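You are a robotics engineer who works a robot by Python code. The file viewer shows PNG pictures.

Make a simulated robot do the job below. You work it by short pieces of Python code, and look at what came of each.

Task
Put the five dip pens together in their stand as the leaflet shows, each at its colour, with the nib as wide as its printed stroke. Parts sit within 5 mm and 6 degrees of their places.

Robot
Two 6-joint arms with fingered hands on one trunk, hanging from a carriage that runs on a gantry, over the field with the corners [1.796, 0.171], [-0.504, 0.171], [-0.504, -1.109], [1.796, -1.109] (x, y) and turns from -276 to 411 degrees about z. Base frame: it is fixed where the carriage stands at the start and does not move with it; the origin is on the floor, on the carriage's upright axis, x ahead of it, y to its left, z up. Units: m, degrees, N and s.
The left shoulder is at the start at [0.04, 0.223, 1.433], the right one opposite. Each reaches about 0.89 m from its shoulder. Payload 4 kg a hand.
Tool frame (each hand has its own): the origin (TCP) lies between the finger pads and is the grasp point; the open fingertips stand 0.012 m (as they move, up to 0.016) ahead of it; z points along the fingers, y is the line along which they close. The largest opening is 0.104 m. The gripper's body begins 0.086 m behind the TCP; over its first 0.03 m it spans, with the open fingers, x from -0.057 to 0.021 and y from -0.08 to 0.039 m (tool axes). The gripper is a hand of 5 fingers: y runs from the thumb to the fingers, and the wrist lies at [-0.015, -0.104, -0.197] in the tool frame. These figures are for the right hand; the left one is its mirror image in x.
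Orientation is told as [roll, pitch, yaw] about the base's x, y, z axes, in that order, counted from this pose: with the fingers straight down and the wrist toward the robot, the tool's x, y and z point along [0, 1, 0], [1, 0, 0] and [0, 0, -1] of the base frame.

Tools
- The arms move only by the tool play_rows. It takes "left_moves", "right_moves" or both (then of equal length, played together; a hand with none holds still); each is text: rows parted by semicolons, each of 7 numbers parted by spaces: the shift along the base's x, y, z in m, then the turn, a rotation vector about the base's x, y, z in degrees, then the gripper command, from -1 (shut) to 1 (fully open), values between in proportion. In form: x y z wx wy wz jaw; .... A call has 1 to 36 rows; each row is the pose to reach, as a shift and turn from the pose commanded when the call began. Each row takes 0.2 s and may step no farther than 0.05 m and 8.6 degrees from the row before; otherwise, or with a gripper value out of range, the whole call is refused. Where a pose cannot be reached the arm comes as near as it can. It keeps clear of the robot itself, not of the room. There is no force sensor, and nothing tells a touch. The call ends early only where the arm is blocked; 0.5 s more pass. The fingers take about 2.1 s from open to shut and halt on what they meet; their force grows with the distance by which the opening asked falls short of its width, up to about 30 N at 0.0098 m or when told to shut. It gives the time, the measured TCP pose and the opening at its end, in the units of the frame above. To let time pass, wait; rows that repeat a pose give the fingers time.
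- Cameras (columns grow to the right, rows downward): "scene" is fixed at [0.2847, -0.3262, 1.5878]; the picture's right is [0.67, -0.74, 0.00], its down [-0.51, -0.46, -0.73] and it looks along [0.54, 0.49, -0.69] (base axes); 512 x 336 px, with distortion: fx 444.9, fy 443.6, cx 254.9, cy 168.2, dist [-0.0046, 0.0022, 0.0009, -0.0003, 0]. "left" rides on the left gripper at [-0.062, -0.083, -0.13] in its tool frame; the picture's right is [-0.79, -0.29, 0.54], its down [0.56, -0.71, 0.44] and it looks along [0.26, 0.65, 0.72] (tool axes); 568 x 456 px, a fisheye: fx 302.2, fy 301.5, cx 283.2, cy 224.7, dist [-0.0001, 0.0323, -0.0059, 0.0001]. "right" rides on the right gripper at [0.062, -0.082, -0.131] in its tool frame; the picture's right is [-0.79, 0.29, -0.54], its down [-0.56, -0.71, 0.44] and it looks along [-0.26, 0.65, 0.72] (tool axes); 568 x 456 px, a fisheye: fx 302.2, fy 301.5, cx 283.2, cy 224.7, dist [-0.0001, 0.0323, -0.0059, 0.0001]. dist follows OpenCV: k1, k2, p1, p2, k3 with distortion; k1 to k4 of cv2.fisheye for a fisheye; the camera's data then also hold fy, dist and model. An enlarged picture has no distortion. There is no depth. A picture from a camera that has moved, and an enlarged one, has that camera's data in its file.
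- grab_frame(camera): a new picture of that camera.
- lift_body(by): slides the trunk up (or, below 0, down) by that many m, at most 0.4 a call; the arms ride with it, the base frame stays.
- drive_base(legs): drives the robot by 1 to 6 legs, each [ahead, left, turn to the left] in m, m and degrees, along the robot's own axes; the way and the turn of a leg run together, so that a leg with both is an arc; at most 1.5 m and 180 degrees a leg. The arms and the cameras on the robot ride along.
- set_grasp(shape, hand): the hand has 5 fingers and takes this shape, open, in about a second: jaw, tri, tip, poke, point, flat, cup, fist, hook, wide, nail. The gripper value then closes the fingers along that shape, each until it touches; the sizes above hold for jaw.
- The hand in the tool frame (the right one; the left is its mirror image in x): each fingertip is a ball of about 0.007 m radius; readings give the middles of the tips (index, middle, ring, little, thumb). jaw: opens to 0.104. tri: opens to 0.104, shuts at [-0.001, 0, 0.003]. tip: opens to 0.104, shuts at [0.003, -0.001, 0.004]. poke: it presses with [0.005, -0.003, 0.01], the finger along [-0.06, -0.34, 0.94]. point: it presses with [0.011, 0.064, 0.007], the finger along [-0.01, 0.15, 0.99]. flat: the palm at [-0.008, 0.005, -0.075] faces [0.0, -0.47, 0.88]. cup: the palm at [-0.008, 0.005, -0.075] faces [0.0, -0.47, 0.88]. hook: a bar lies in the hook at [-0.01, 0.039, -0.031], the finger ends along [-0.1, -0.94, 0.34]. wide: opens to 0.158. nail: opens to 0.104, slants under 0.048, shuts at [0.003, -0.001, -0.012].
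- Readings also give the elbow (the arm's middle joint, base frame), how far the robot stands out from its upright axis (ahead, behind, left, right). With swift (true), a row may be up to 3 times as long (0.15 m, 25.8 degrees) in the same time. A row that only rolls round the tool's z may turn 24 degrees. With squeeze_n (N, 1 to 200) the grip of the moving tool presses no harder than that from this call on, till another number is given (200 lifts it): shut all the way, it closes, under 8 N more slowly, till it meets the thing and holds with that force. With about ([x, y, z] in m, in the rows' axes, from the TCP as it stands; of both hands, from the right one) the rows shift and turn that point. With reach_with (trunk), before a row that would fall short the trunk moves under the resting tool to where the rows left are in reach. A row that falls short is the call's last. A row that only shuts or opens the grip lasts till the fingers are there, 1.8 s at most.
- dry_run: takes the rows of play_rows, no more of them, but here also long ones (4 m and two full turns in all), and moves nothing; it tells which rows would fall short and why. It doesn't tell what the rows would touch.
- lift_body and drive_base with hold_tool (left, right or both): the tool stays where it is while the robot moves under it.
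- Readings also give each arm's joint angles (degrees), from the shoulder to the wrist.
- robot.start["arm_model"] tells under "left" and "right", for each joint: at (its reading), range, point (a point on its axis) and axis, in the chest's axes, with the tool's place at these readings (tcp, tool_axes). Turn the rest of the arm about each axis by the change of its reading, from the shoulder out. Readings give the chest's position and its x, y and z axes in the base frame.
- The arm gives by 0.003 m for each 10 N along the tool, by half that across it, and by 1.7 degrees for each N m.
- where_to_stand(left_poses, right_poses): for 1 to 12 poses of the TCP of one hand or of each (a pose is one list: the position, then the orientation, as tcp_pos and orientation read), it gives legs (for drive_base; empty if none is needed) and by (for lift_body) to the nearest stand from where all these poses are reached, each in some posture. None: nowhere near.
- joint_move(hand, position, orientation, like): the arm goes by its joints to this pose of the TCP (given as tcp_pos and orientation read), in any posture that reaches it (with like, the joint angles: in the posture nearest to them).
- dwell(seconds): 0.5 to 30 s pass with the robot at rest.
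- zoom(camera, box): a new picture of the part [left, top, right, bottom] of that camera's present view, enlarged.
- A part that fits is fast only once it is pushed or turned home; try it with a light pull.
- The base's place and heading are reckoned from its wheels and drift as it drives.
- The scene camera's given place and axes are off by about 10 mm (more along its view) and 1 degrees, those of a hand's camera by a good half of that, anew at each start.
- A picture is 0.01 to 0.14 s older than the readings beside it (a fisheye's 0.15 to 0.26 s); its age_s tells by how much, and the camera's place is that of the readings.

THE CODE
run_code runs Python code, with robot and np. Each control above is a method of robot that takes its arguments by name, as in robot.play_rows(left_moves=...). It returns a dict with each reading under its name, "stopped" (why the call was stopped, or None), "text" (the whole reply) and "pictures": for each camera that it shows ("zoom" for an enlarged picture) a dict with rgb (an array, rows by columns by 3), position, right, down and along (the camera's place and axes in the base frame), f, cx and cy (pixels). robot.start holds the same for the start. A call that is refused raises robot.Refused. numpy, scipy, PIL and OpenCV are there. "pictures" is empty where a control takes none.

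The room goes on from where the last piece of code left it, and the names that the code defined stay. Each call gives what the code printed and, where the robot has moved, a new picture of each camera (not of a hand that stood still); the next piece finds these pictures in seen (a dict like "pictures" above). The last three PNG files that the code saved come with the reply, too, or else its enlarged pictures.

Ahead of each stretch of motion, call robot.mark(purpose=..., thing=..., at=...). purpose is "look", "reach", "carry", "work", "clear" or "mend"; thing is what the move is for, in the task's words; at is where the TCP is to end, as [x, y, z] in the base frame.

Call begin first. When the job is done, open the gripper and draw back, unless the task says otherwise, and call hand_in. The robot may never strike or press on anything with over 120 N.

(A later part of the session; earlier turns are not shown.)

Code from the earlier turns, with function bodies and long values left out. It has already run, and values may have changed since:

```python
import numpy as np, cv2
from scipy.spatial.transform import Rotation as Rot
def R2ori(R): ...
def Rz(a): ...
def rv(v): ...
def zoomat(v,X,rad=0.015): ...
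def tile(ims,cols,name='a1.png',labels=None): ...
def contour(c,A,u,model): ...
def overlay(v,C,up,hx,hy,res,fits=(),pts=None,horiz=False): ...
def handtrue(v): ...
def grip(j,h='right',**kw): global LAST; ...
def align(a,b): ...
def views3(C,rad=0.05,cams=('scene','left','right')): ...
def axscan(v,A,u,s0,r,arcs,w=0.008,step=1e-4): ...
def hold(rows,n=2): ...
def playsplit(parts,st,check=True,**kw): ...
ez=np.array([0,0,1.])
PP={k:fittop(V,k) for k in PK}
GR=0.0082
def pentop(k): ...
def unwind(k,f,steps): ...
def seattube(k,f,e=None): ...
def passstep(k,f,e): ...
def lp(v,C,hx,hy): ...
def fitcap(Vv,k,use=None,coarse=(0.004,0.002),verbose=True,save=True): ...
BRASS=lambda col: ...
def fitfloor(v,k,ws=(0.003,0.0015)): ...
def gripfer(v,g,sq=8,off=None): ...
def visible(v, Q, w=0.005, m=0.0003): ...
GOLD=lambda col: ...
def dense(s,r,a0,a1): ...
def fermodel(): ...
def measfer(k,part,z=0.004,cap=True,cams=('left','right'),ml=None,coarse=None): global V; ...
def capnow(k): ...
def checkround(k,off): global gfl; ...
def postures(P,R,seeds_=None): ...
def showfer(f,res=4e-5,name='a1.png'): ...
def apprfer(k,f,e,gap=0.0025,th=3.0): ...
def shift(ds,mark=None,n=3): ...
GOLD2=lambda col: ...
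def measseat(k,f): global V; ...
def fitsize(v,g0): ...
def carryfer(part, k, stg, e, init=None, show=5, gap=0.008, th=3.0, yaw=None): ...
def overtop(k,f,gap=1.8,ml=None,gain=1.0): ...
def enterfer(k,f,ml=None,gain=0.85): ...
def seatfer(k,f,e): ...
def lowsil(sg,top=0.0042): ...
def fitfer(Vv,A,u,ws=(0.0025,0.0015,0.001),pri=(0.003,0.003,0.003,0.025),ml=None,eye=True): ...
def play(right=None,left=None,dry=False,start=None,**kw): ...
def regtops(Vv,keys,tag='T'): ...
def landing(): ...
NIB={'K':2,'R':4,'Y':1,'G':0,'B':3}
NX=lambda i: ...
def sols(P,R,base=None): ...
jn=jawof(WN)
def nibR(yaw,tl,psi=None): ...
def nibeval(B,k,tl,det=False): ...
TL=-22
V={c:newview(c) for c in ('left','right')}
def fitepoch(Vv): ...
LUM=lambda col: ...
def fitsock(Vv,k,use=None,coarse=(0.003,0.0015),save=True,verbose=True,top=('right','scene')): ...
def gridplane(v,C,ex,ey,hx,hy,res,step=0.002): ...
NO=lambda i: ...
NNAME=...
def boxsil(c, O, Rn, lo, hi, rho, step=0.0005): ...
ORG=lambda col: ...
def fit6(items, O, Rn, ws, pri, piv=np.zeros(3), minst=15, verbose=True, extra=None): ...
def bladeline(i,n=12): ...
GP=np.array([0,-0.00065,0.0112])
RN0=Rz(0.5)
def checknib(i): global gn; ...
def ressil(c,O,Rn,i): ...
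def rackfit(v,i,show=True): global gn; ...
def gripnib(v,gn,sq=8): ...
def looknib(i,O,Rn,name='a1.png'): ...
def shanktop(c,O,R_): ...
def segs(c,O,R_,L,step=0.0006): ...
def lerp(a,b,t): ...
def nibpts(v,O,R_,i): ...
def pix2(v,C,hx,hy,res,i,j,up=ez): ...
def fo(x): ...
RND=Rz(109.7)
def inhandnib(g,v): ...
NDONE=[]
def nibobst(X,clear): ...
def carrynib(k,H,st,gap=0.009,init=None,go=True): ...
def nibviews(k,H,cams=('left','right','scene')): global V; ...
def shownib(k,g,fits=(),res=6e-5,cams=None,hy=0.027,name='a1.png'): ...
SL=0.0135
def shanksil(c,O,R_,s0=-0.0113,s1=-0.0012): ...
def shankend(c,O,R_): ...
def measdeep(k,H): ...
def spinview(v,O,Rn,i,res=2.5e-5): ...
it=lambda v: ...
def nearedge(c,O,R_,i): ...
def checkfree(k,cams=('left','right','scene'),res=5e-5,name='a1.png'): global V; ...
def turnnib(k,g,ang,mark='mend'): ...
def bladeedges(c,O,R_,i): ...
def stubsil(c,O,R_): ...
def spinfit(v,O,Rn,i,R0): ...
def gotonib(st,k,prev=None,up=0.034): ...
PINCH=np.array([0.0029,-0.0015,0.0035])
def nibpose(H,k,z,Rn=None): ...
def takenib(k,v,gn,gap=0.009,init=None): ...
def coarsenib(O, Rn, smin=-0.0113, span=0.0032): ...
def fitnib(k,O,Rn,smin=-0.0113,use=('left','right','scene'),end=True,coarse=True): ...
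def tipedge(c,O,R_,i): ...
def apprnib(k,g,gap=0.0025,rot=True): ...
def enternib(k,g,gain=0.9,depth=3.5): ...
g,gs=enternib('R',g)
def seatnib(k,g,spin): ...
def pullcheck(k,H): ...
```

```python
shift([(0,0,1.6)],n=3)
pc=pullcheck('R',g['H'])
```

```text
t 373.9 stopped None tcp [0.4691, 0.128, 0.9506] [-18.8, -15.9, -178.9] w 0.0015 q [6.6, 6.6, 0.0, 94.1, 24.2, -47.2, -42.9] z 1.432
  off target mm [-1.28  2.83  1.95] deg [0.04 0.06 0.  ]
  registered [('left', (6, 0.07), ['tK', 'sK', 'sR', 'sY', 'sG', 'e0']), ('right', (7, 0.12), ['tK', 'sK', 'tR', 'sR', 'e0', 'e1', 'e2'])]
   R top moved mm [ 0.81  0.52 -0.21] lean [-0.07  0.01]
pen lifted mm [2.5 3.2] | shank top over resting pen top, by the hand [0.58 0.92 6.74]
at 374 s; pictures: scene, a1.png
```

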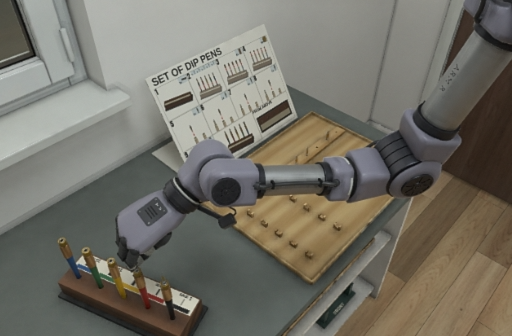

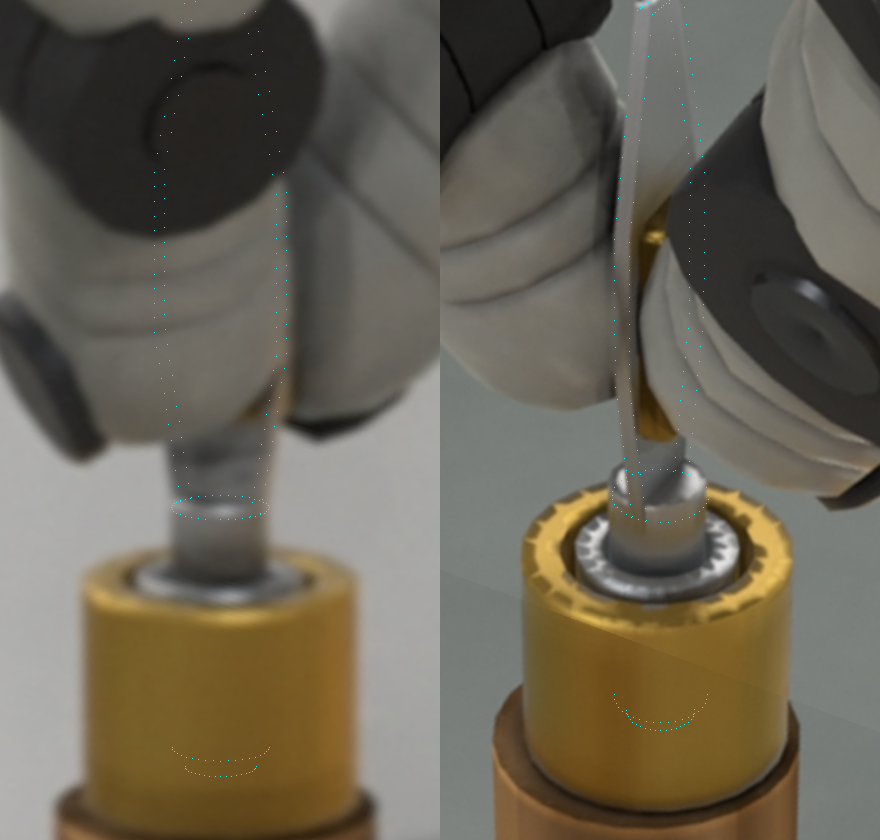

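```python
def checkfree(k,cams=('left','right','scene'),res=4e-5,name='a1.png'):
    global V
    i=NIB[k];V=views3([pentop(k)+[0,0,0.014]],0.025,cams=cams);regtops(V,[])
    gs=fitsock(V,k,coarse=(0.002,0.001),verbose=False,top=(),use=['left','right'])
    O=pentop(k)+PP[k]['u']*0.0037;Rn=align(ez,PP[k]['u'])@RND;v=V['right']
    for z in (0.0,0.012,0.024): zoomat(v,O+[0,0,z],0.008)
    g=fit6([(v,lambda c,O,R_:ressil(c,O,R_,i),ORG),(v,shanktop,None),(v,lambda c,O,R_:nearedge(c,O,R_,i),None),(v,stubsil,None)],O,Rn,(0.001,0.0006,0.0004),(0.0004,0.0004,0.0004,0.02,0.005,0.12),piv=np.array([0,0,-0.003]),minst=3,verbose=False)
    g=spinfit(v,g['O'],g['R'],i,RND)
    print('free nib: top of shank over pen top',((g['O']-pentop(k))*1e3).round(2))
    tile([overlay(V[c],g['O']+[0,0,0.009],ez,0.0095,0.019,res,[g],pts=None if c=='right' else nibpts(V[c],g['O'],g['R'],i)) for c in V],3,name);return g
def setdown(k,pc):
    o=pc['off'];z=pc['up']+0.1
    shift([(-0.5*o[0],-0.5*o[1],-0.6*z),(-0.8*o[0],-0.8*o[1],-z)],n=1)
    robot.mark(purpose='clear',thing=NNAME[k],at=(pentop(k)+[0,0,0.05]).tolist());grip(jn)
    return checkfree(k)
g=setdown('R',pc)
```

```text
t 374.6 stopped None tcp [0.4688, 0.1278, 0.9471] [-18.8, -15.9, -178.9] w 0.0015 q [6.6, 6.4, 0.0, 93.7, 24.2, -46.9, -43.1] z 1.432
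  off target mm [-1.2  -0.18 -0.45] deg [0.12 0.   0.12]
t 376.1 stopped None tcp [0.4688, 0.1279, 0.9473] [-18.8, -15.9, -178.9] w 0.0151 q [6.6, 6.4, 0.0, 93.7, 24.2, -46.9, -43.1] z 1.432
  tips [[0.0073, 0.0131, 0.0041], [-0.0105, -0.0035, -0.0482], [0.0004, -0.0141, 0.0025]]
  registered [('left', (6, 0.06), ['tK', 'sK', 'sR', 'sY', 'sG', 'e0']), ('right', (16, 0.1), ['tK', 'sK', 'tR', 'sR', 'tY', 'sY', 'tG', 'sG', 'tB', 'sB', 'e0', 'e1', 'e2', 'e3', 'e4', 'e5'])]
   R top moved mm [ 0.01 -0.71 -0.21] lean [0.26 0.11]
fit6 shift [ 0.01 -0.08 -0.13] turn [-0.1 -0.   2.9] sd [0.21 0.19 0.17] [0.2 0.3 0.8] ['r 92/92', 'r 18/24']
turn [ 0.1 -0.1  0.9]
free nib: top of shank over pen top [-0.    0.2   3.69]
at 376 s; pictures: scene, right, a1.png
```

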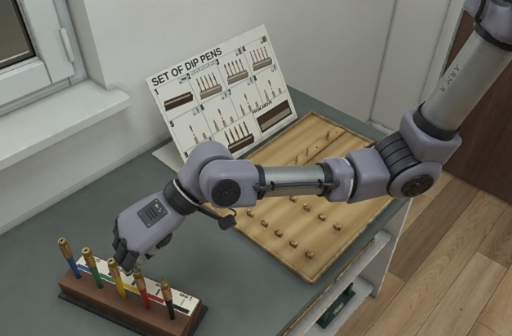

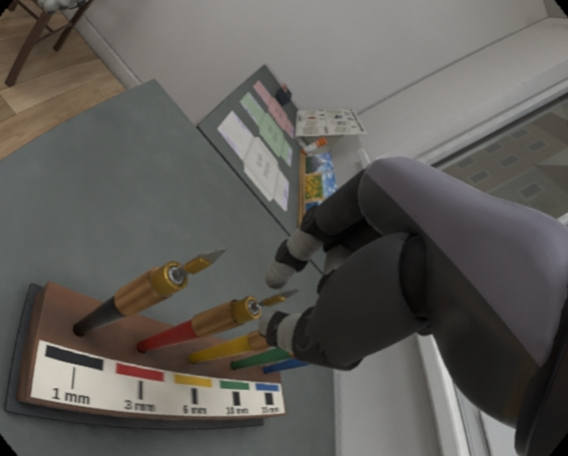

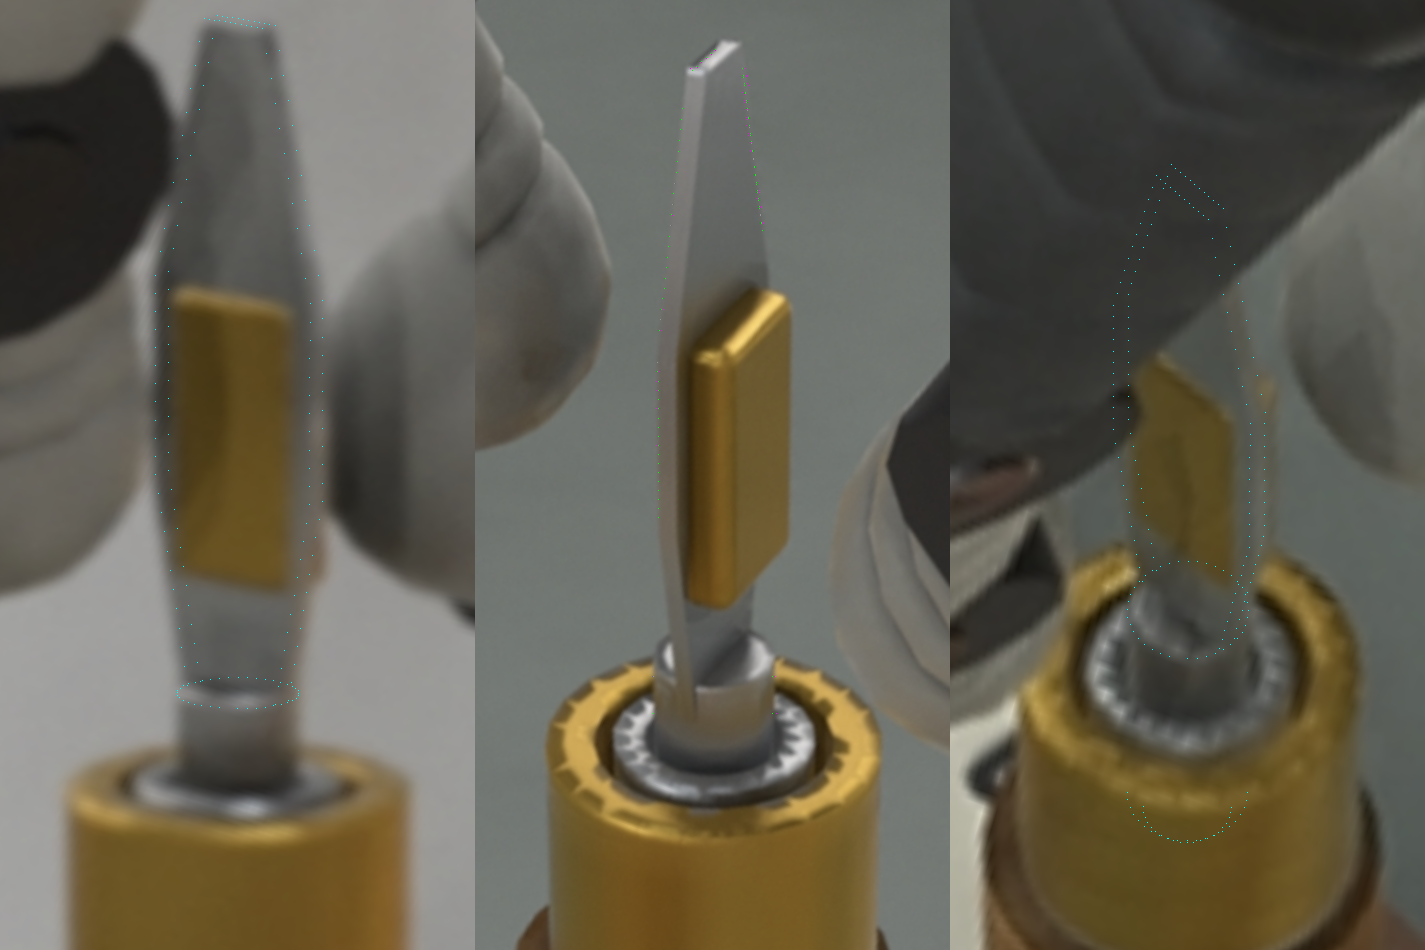

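```python
NDONE.append('R');RREF=handtrue(V['right'])[1]
HEXP=dict(O=np.array([6.4,-3.2,13.4])*1e-3,R=rv(np.radians([7.0,-1.0,-4.0]))@nibR(90.5,TL).T@RN0);SPIN=2.0
print(R2ori(nibpose(HEXP,'Y',0)[1]),R2ori(RREF))
vg,gn=gotonib(handtrue(V['right']),'Y',NNAME['R'])
```

```text
[ -19.9872  -15.7189 -179.1167] [ -18.7238  -15.9516 -178.9175]
   4 [0.57  0.144 0.967] [ -5.  11. 107.   6. -51. -13.] 0.0 0.091 elb [ 0.93 -0.15  1.09] w [0.69 0.06 1.13]
   9 [0.772 0.173 0.926] [-25.  26. 108. -18. -56.  42.] 0.0 0.085 elb [ 1.06 -0.14  1.14] w [0.81 0.05 1.11]
   14 [0.971 0.194 0.868] [-37.  37.  94. -19. -64.  85.] 0.0 0.093 elb [ 1.12 -0.11  1.19] w [0.91 0.07 1.05]
   19 [1.065 0.201 0.806] [-32.  35.  73. -18. -59.  97.] 0.0 0.09 elb [ 1.1  -0.11  1.18] w [0.97 0.1  0.98]
   21 [1.065 0.201 0.795] [-30.  33.  70. -19. -57.  97.] 0.0 0.088 elb [ 1.09 -0.11  1.17] w [0.97 0.1  0.97]
track right 22 rows: min sv 0.085 margin 29 err 0.0000 max dq 11
tray clearance 0.0086 pens 0.0139
t 377.0 stopped None tcp [0.4677, 0.1289, 0.9807] [-18.8, -15.9, -178.9] w 0.0151 q [7.1, 7.1, 0.0, 99.0, 22.9, -52.1, -40.1] z 1.432
  off target mm [ 1.59  1.25 -0.03] deg [ 0.07 -0.05  0.02]
t 381.4 stopped None tcp [1.0648, 0.2021, 0.7939] [-20.8, -7.6, 70.9] w 0.0151 q [-29.5, 33.3, 0.0, 69.2, -19.2, -56.8, 96.7] z 1.432
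  off target mm [-1.24  1.73 -1.87] deg [-0.18 -0.09 -0.14]
fit6 shift [-1.96  1.47  0.82] turn [-0.  0.  0.] sd [0.59 0.25 0.57] [0.1 0.1 0.1] ['r 40/72', 'r 32/66']
pinch - target, mm [ 1.02  1.45 -1.69] tips [[0.0073, 0.0131, 0.0041], [-0.0009, -0.0151, 0.0013]]
at 381 s; pictures: scene, right, a1.png
```

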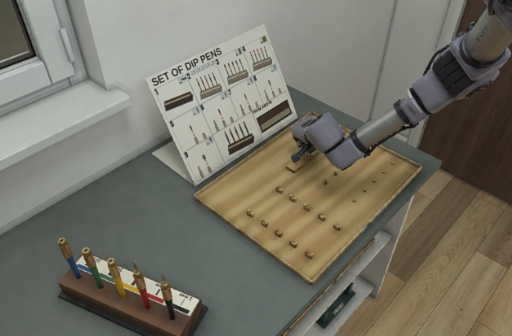

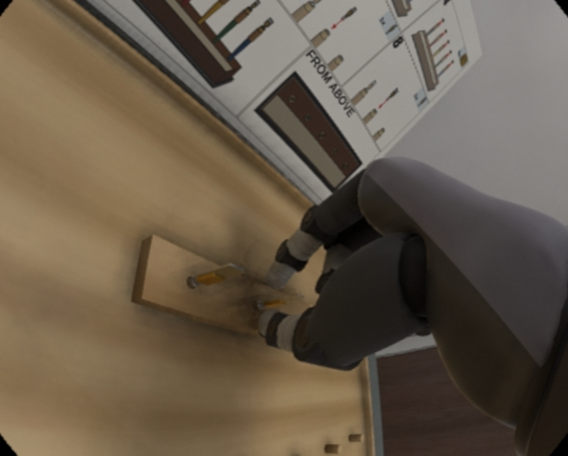

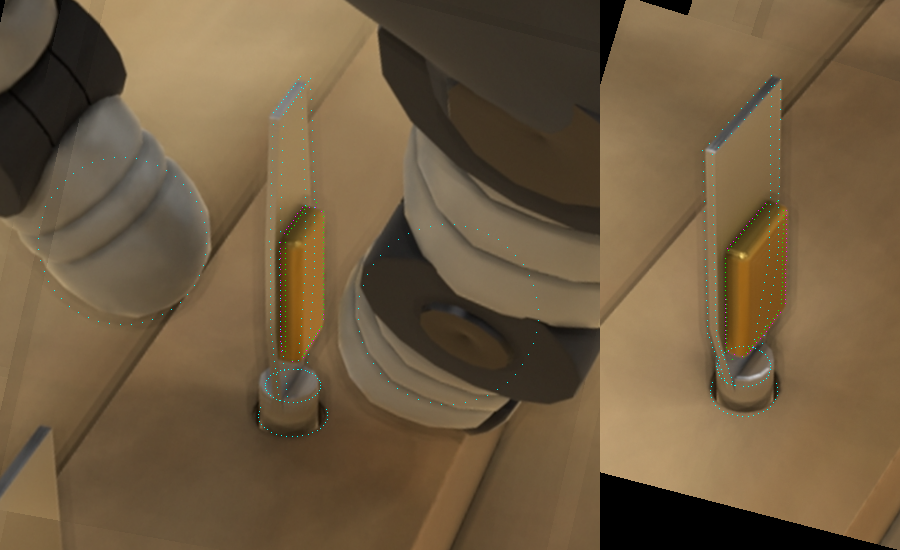

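```python
O_,Rn_=takenib('Y',vg,gn)
gs=fitsock(V,'Y',coarse=None)
g=fitnib('Y',O_,Rn_);shownib('Y',g)
```

```text
4 [1.023 0.202 0.854] [-37.  39.  88. -15. -65.  93.] 0.0 0.093 elb [ 1.12 -0.1   1.2 ] w [0.94 0.09 1.03]
   9 [0.83  0.201 0.926] [-28.  33. 105. -19. -62.  57.] 0.0 0.086 elb [ 1.08 -0.11  1.16] w [0.83 0.07 1.1 ]
   14 [0.629 0.192 0.969] [ -8.  19. 106.  -2. -52.   6.] 0.0 0.09 elb [ 0.96 -0.12  1.11] w [0.72 0.08 1.14]
   19 [0.449 0.179 0.98 ] [ 14.  10.  89.  26. -49. -42.] 0.0 0.083 elb [ 0.83 -0.1   1.11] w [0.6  0.13 1.14]
   24 [0.449 0.179 0.966] [ 14.  10.  87.  27. -47. -44.] 0.0 0.081 elb [ 0.83 -0.1   1.11] w [0.6  0.13 1.12]
track right 25 rows: min sv 0.081 margin 29 err 0.0000 max dq 11
pen clearance 0.0218
over the rack [[1.061, 0.199, 0.791], [1.052, 0.199, 0.809], [1.021, 0.199, 0.825], [0.983, 0.199, 0.841]]
t 383.4 stopped None tcp [1.0636, 0.2017, 0.7963] [-20.8, -7.6, 70.9] w 0.0 q [-30.0, 33.4, 0.0, 70.2, -19.2, -57.4, 96.8] z 1.432
  off target mm [ 0.43 -0.6   0.5 ] deg [0.11 0.05 0.12]
[[0.006, 0.0037, 0.0036], [-0.0011, -0.0075, 0.0033]]
t 388.5 stopped None tcp [0.4499, 0.177, 0.9676] [-19.5, -15.9, -179.3] w 0.0 q [13.9, 10.1, 0.0, 87.2, 27.3, -47.4, -43.5] z 1.432
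  off target mm [ 0.65 -1.22  1.99] deg [-0.24  0.18 -0.17]
[[0.0057, 0.0032, 0.0037], [-0.0002, -0.0074, 0.0027]]
  registered [('left', (6, 0.06), ['tK', 'sK', 'sR', 'sY', 'sG', 'e0']), ('right', (13, 0.09), ['tR', 'sR', 'tY', 'sY', 'tG', 'sG', 'tB', 'sB', 'e1', 'e2', 'e3', 'e4', 'e5'])]
fit A [0.4493 0.1786 0.7689] u [-0.0059 -0.006   1.    ] sd mm [0.04 0.06 0.07] deg [0.06 0.1 ] dr [0.04 0.   0.   0.02 0.06] ['l 29/74', 'r 34/74', 's 24/74', 'r 70/119', 's 119/119']
   Y top moved mm [-0.   -0.01  0.06] lean [-0.34 -0.35]
    left shift -0.40 lean 0.5
    right shift 1.40 lean -1.5
fit6 shift [-0.02 -0.03 -0.01] turn [ 0.4 -0.6  4.6] sd [0.05 0.06 0.05] [0.2 0.5 0.7] ['l 30/30', 'r 25/30', 's 0/18', 'r 45/70', 'l 27/27', 'r 27/27', 'r 51/52', 'r 8/22']
end - top mm [ 1.31 -0.63  8.81] turn (width, normal, axis) [-0.1 -2.1  6.5] | in hand [ 5.7 -4.  15.4] [ 5.2 -2.  -8.6]
at 389 s; pictures: scene, right, a1.png
```

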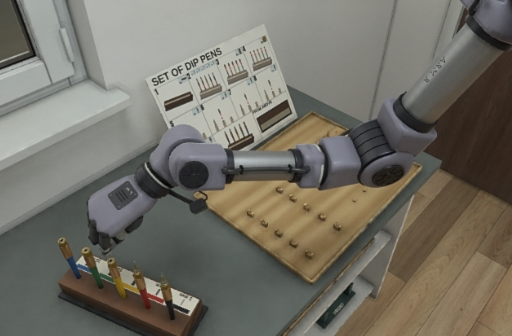

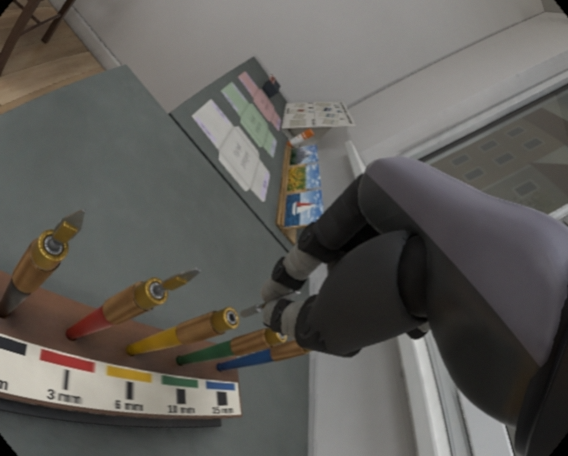

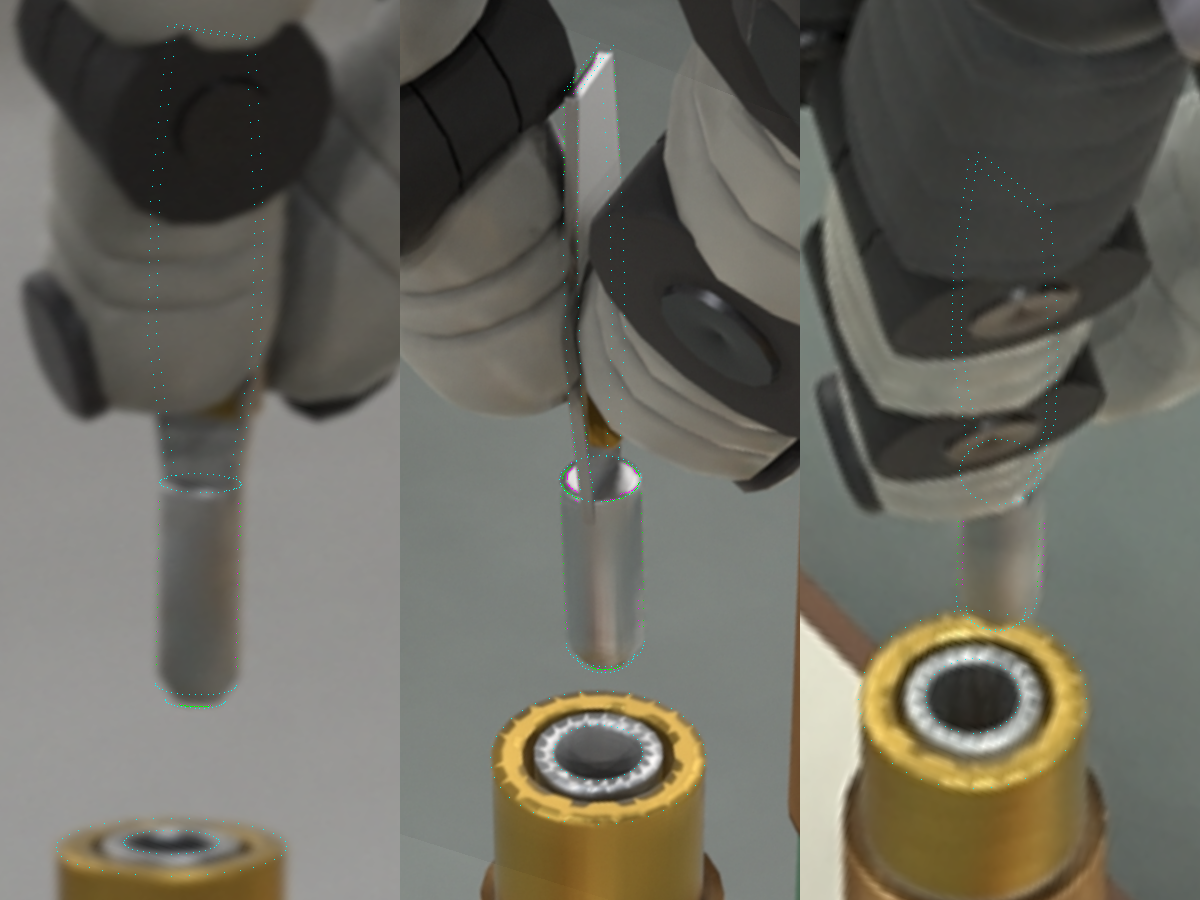

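```python
def apprnib(k,g,gap=0.0025):
    st=handtrue(V['right']);H=g['H'];u=PP[k]['u']+ez;u/=np.linalg.norm(u);Rn=align(g['R'][:,2],u)@g['R']
    playsplit([(None,hold([(*nibpose(H,k,gap+0.003,Rn),-1),(*nibpose(H,k,gap,Rn),-1)],3))],st)
    O,Rn=nibviews(k,H);g=fitnib(k,O,Rn,coarse=True,end=False);shownib(k,g);return g
g=apprnib('Y',g)
```

```text
t 389.6 stopped None tcp [0.45, 0.1785, 0.9616] [-17.8, -15.5, -179.8] w 0.0 q [15.1, 10.4, 0.0, 85.0, 28.8, -47.9, -43.5] z 1.432
  off target mm [-0.45  1.46 -0.61] deg [ 0.22  0.06 -0.01]
  registered [('left', (6, 0.06), ['tK', 'sK', 'sR', 'sY', 'sG', 'e0']), ('right', (13, 0.09), ['tR', 'sR', 'tY', 'sY', 'tG', 'sG', 'tB', 'sB', 'e1', 'e2', 'e3', 'e4', 'e5'])]
    left shift 0.00 lean 0.0
    right shift -0.05 lean 1.5
fit6 shift [-0.01  0.01 -0.03] turn [-0.2 -0.6 -0. ] sd [0.05 0.07 0.12] [0.3 0.9 0.8] ['l 30/30', 'r 22/30', 's 7/18', 'r 47/70', 'r 49/52', 'r 7/22']
end - top mm [-0.01  0.56  2.24] turn (width, normal, axis) [-0.2  0.9  6.5] | in hand [ 5.6 -4.  15.5] [ 6.  -1.3 -8.7]
at 390 s; pictures: scene, right, a1.png
```

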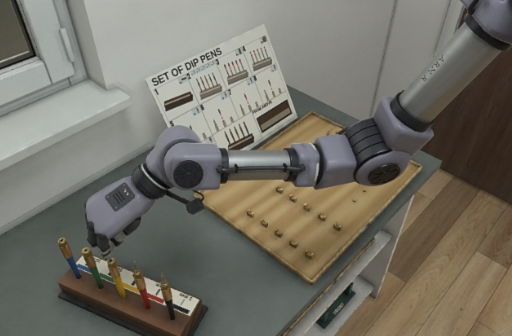

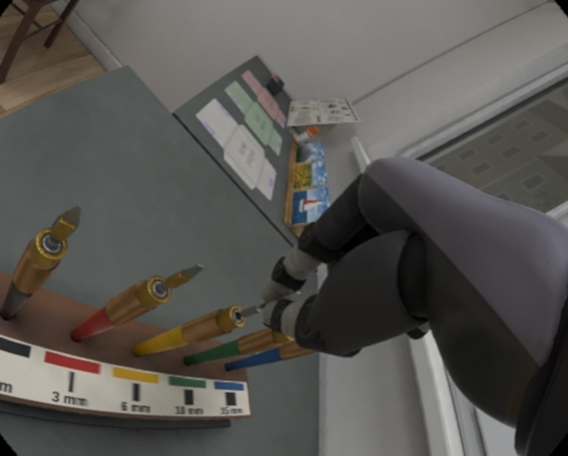

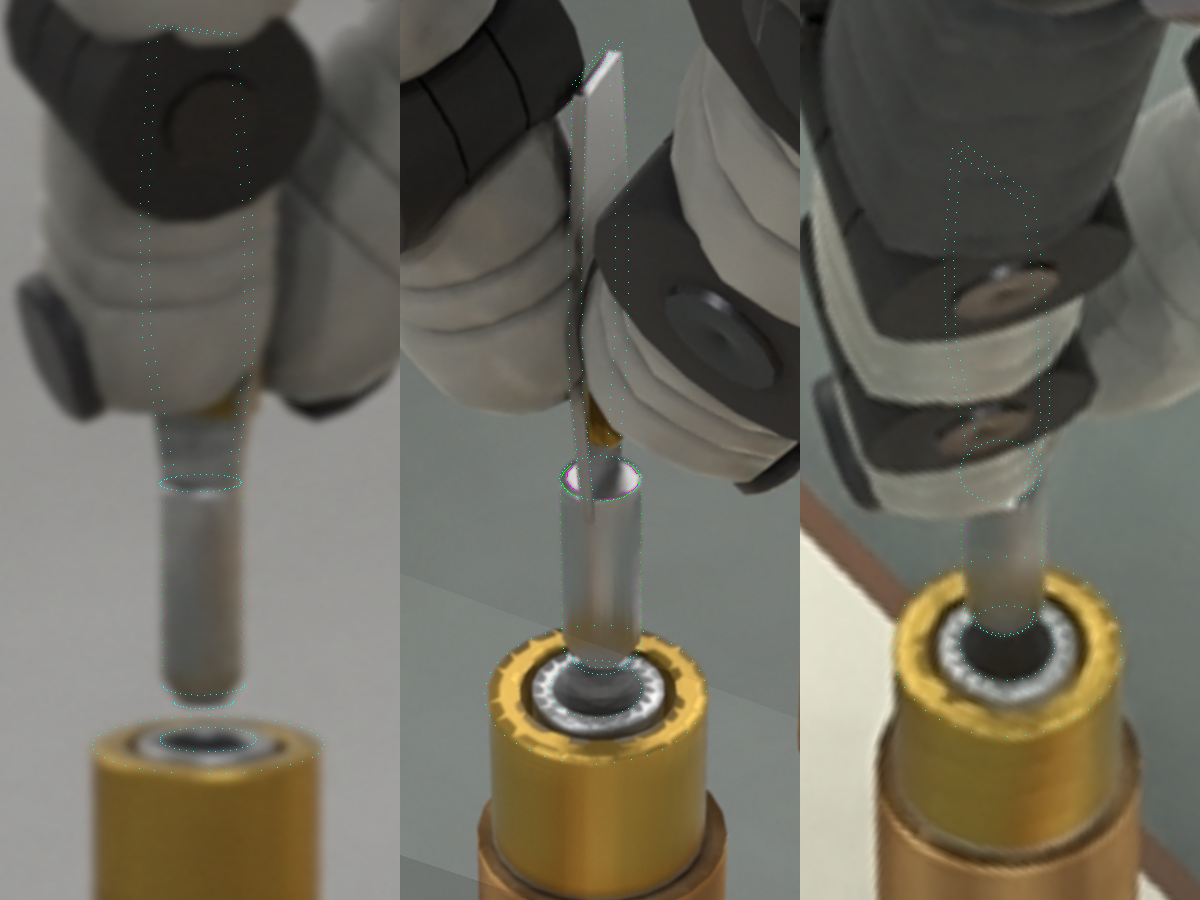

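```python
g,gs=enternib('Y',g)
```

```text
t 390.9 stopped None tcp [0.4493, 0.1795, 0.9571] [-17.8, -15.5, -179.8] w 0.0 q [15.2, 10.3, 0.0, 84.1, 29.2, -47.2, -44.1] z 1.432
  off target mm [-1.55  0.69  2.15] deg [-0.03 -0.01  0.07]
  registered [('left', (6, 0.06), ['tK', 'sK', 'sR', 'sY', 'sG', 'e0']), ('right', (13, 0.11), ['tR', 'sR', 'tY', 'sY', 'tG', 'sG', 'tB', 'sB', 'e1', 'e2', 'e3', 'e4', 'e5'])]
fit6 shift [-0.03 -0.02  0.02] turn [ 0.2 -0.8  0.1] sd [0.07 0.08 0.13] [0.5 1.2 0.8] ['l 18/18', 'r 18/18', 'r 46/70', 'r 49/52', 'r 7/22']
end - top mm [ 0.    0.42 -2.37] turn (width, normal, axis) [-0.2  1.   6.6] | in hand [ 5.7 -4.1 15.4] [ 5.9 -1.2 -8.8]
   Y top moved mm [-0.04  0.23 -0.2 ] lean [-0.44 -0.07]
at 391 s; pictures: scene, right, a1.png
```

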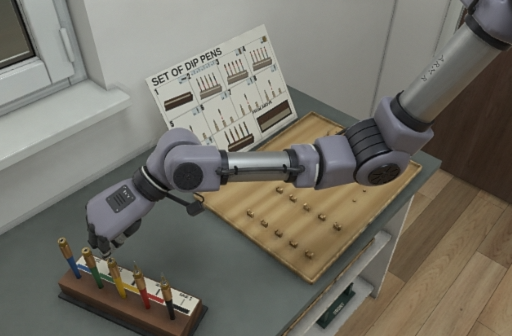

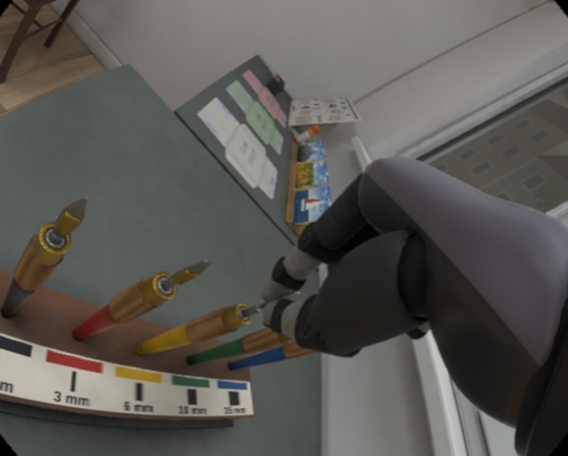

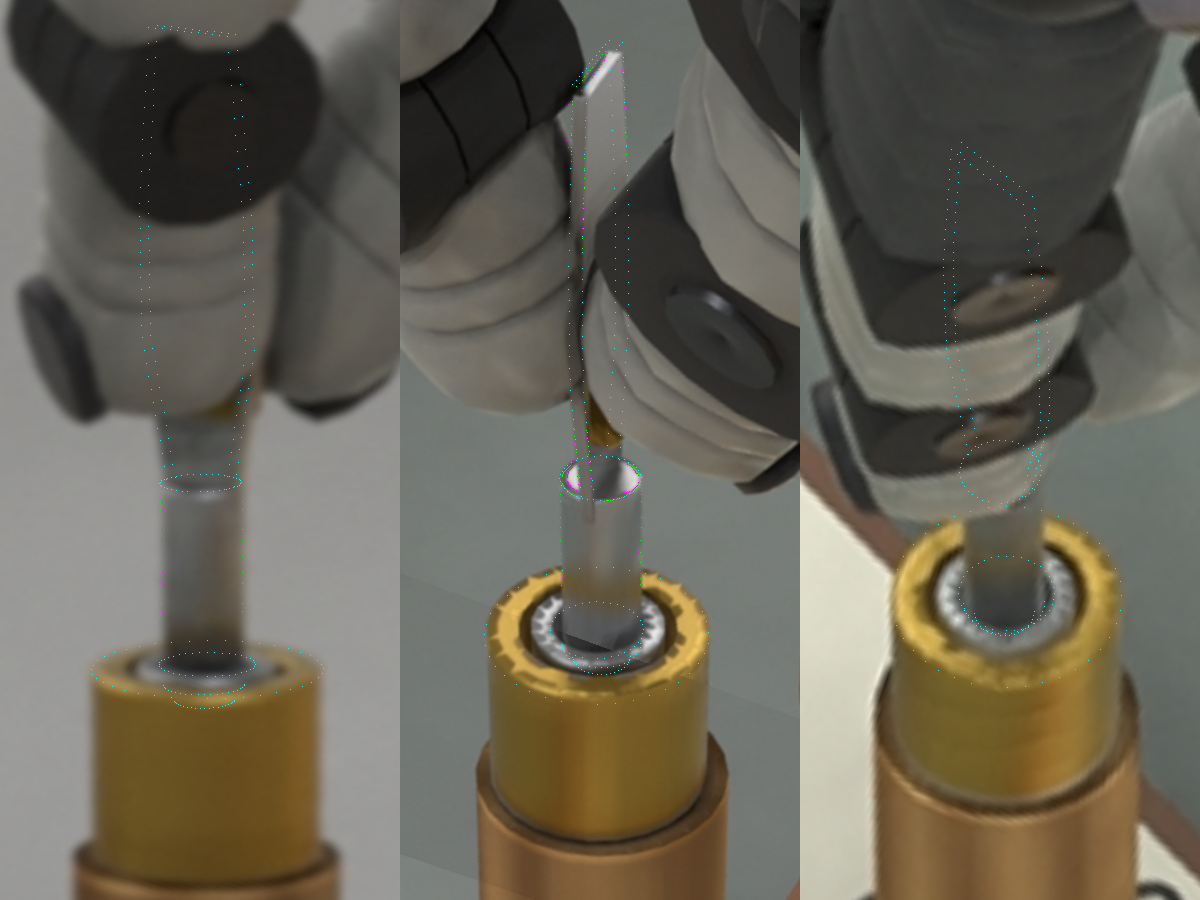

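```python
def seatnib(k,g,spin):
    st=handtrue(V['right']);d=g['end']-pentop(k);C=g['end'];rows=[]
    for z,a,b in [(-5.5,0.4,0.4),(-8.0,0.8,0.8),(-9.7,1,1),(-11.2,1,1),(-13.0,1,1),(-13.0,1,1),(-13.0,1,1),(-10.0,1,1),(-7.0,1,1)]:
        Rr=Rz(spin*a);E=pentop(k)+[*(d[:2]*(1-0.8*b)),z*1e-3];rows.append((E+Rr@(st[0]-C),Rr@st[1],-1))
    playsplit([(('work',NNAME[k],pentop(k)+[0,0,0.018]),hold(rows,3))],st)
    return pullcheck(k,g['H'])
def pullcheck(k,H):
    O,Rn=nibviews(k,H);gs=fitsock(V,k,coarse=(0.002,0.001),save=False,verbose=False,top=(),use=['left','right']);v=V['right'];i=NIB[k]
    up=[]
    for c in ('left','right'):
        ts,gg=axscan(V[c],gs['A'],gs['u'],0.1143,GR,[(-50,50)],0.005);up.append(ts[gg.argmax()]*1e3)
    print('pen lifted mm',np.round(up,1),'| shank top over resting pen top, by the hand',((O-pentop(k))*1e3).round(2))
    T=gs['A']+gs['u']*(0.16+up[0]*1e-3);Os=T+gs['u']*0.0037
    g=fit6([(v,shanktop,None),(v,lambda c,O,R_:nearedge(c,O,R_,i),None),(v,lambda c,O,R_:tipedge(c,O,R_,i),None),(v,stubsil,None)],Os,align(Rn[:,2],gs['u'])@Rn,(0.0009,0.0006,0.0004,0.0003),(0.0004,0.0004,0.0004,0.02,0.005,0.12),piv=np.array([0,0,-0.003]),minst=3)
    turn=np.degrees(Rot.from_matrix(RND.T@g['R']).as_rotvec());print('gripped turn',turn.round(1))
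    tile([overlay(V[c],T+[0,0,0.011],ez,0.011,0.022,5e-5,[g],pts=nibpts(V[c],g['O'],g['R'],i) if c=='left' else None) for c in ('left','right')],2)
    return dict(up=up[0],off=(gs['A']+0.16*gs['u']-pentop(k))*1e3,spin=turn[2],C=g['O'])
pc=seatnib('Y',g,-3.0)
```

```text
t 393.4 stopped None tcp [0.4499, 0.1801, 0.9514] [-17.6, -15.4, 177.3] w 0.0 q [14.8, 9.1, 0.0, 83.4, 25.2, -45.3, -40.7] z 1.432
  off target mm [ 0.39 -0.41 -0.43] deg [-0.05  0.04  0.17]
  registered [('left', (6, 0.07), ['tK', 'sK', 'sR', 'sY', 'sG', 'e0']), ('right', (13, 0.08), ['tR', 'sR', 'tY', 'sY', 'tG', 'sG', 'tB', 'sB', 'e1', 'e2', 'e3', 'e4', 'e5'])]
   Y top moved mm [ 0.33  0.2  -0.2 ] lean [-0.44 -0.3 ]
pen lifted mm [1.  1.4] | shank top over resting pen top, by the hand [0.08 0.35 5.29]
fit6 shift [-0.41  0.28  0.46] turn [ 0.4 -0.1 -0.2] sd [0.23 0.24 0.22] [0.2 0.3 0.8] ['r 33/70', 'r 49/52', 'r 18/22', 'r 12/24']
gripped turn [-0.1 -0.2  3.6]
at 393 s; pictures: scene, right, a1.png
```

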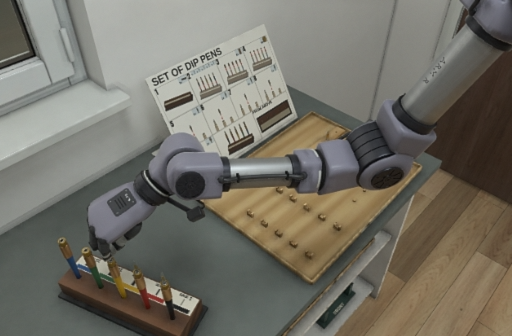

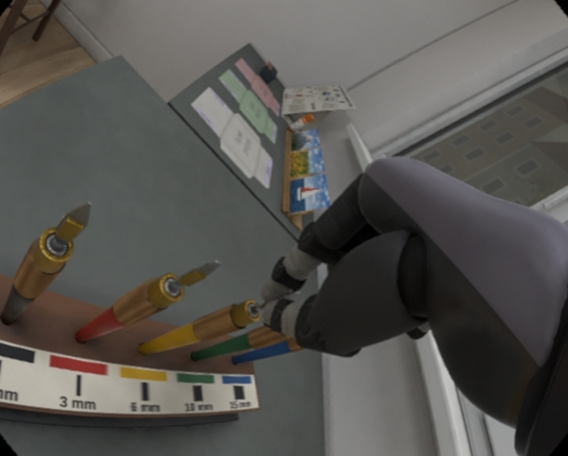

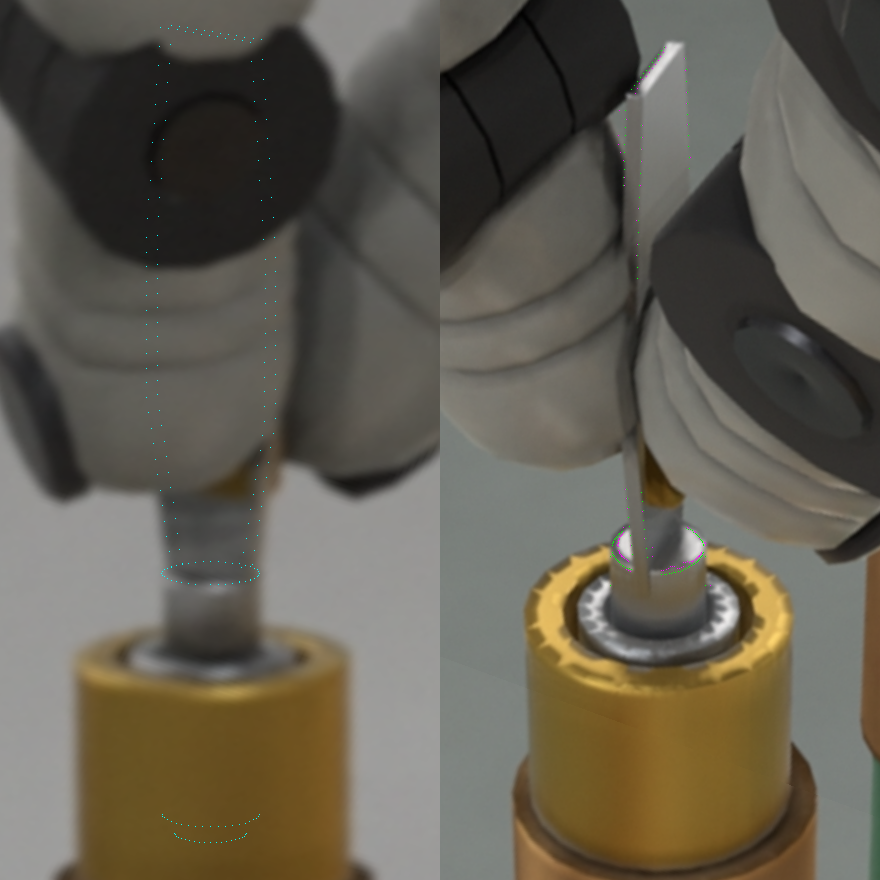

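```python
g=setdown('Y',pc)
```

```text
t 394.3 stopped None tcp [0.449, 0.178, 0.9506] [-17.6, -15.4, 177.3] w 0.0 q [14.8, 8.9, 0.0, 83.3, 25.1, -45.2, -40.7] z 1.432
  off target mm [-2.25  0.2   0.66] deg [0.09 0.09 0.01]
t 395.8 stopped None tcp [0.449, 0.1781, 0.9507] [-17.6, -15.4, 177.3] w 0.0131 q [14.8, 8.9, 0.0, 83.3, 25.1, -45.2, -40.7] z 1.432
  tips [[0.0077, 0.0146, 0.0042], [-0.0095, -0.0037, -0.0485], [0.0004, -0.0155, 0.0031]]
  registered [('left', (6, 0.06), ['tK', 'sK', 'sR', 'sY', 'sG', 'e0']), ('right', (13, 0.09), ['tR', 'sR', 'tY', 'sY', 'tG', 'sG', 'tB', 'sB', 'e1', 'e2', 'e3', 'e4', 'e5'])]
   Y top moved mm [-0.47  0.12 -0.2 ] lean [-0.3  -0.43]
fit6 shift [ 0.02 -0.07 -0.08] turn [ 0.2 -0.   2. ] sd [0.19 0.2  0.17] [0.2 0.3 0.6] ['r 99/100', 'r 24/24']
turn [ 0.1 -0.4 -3. ]
free nib: top of shank over pen top [ 0.03 -0.11  3.47]
at 396 s; pictures: scene, right, a1.png
```

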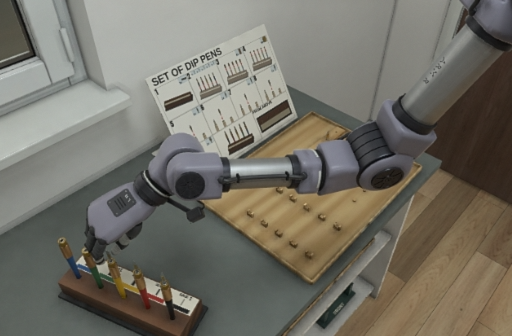

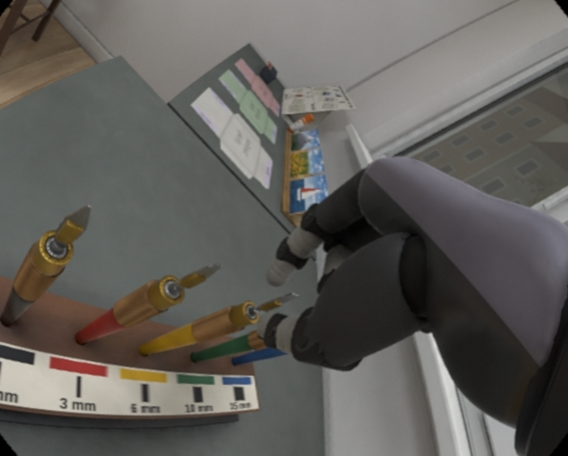

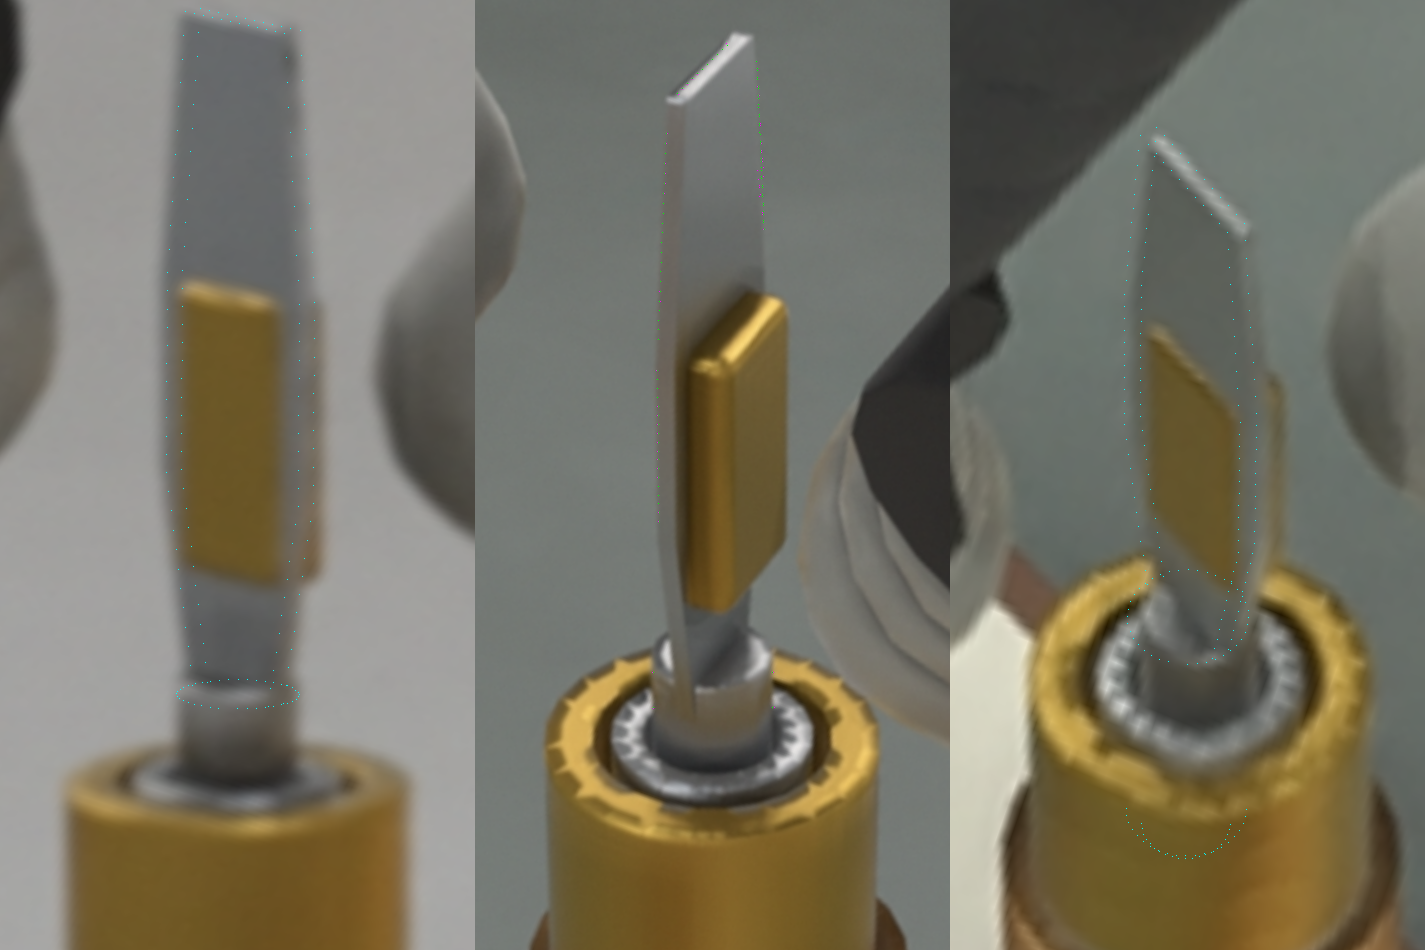

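```python
NDONE.append('Y')
vg,gn=gotonib(handtrue(V['right']),'G',NNAME['Y'])
g2=fit6([(vg,lambda c,O,R_:bladeedges(c,O,R_,0),None),(vg,stubsil,None),(vg,shanktop,None),(vg,lambda c,O,R_:contour(c,O,R_[:,2],[dense(-0.0031,0.0029,-100,100)])[:2],None)],gn['O'],gn['R'],(0.0007,0.0004,0.0003),(0.003,0.003,0.002,0.002,0.002,0.01),piv=GP,minst=2)
p,R=handtrue(vg);print('pinch - target by size',((p+R@PINCH-g2['O']-g2['R']@GP)*1e3).round(2))
tile([overlay(vg,g2['O']+GP,ez,0.012,0.019,4e-5,[g2])],1,'a2.png')
```

```text
4 [0.545 0.186 0.969] [  3.  13.  99.   6. -51. -12.] 0.0 0.09 elb [ 0.89 -0.12  1.1 ] w [0.66 0.1  1.14]
   9 [0.739 0.197 0.928] [-17.  24. 103. -17. -57.  39.] 0.0 0.089 elb [ 1.02 -0.13  1.12] w [0.77 0.07 1.11]
   14 [0.928 0.201 0.868] [-29.  32.  93. -20. -67.  79.] 0.0 0.095 elb [ 1.09 -0.12  1.16] w [0.87 0.08 1.05]
   19 [1.017 0.201 0.806] [-27.  31.  75. -20. -64.  93.] 0.0 0.094 elb [ 1.07 -0.12  1.15] w [0.92 0.1  0.98]
   21 [1.017 0.201 0.795] [-25.  30.  71. -21. -62.  93.] 0.0 0.092 elb [ 1.07 -0.12  1.15] w [0.92 0.1  0.97]
track right 22 rows: min sv 0.082 margin 32 err 0.0000 max dq 10
tray clearance 0.0086 pens 0.0147
t 396.7 stopped None tcp [0.4478, 0.1787, 0.9846] [-17.6, -15.4, 177.3] w 0.014 q [14.9, 9.4, 0.0, 88.9, 23.5, -50.5, -37.6] z 1.432
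  off target mm [-0.49  0.44  0.13] deg [-0.04 -0.04 -0.05]
t 401.1 stopped None tcp [1.0174, 0.2003, 0.7953] [-20.8, -7.5, 70.9] w 0.014 q [-24.7, 30.1, 0.0, 71.0, -21.1, -61.8, 92.9] z 1.432
  off target mm [ 0.38  0.4  -0.94] deg [-0.29  0.07  0.  ]
fit6 shift [-2.26  0.69  0.94] turn [-0. -0. -0.] sd [1.49 0.56 1.1 ] [0.1 0.1 0.2] ['r 43/69']
pinch - target, mm [ 2.93  0.89 -0.88] tips [[0.0063, 0.0129, 0.0036], [0.0004, -0.0155, 0.0031]]
fit6 shift [ 2.59  1.22 -1.72] turn [ 0.  -0.   0.1] sd [0.5  0.2  0.39] [0.1 0.1 0.3] ['r 116/116', 'r 24/24', 'r 52/70', 'r 20/67']
pinch - target by size [ 0.34 -0.33  0.85]
at 401 s; pictures: scene, right, a1.png, a2.png
```

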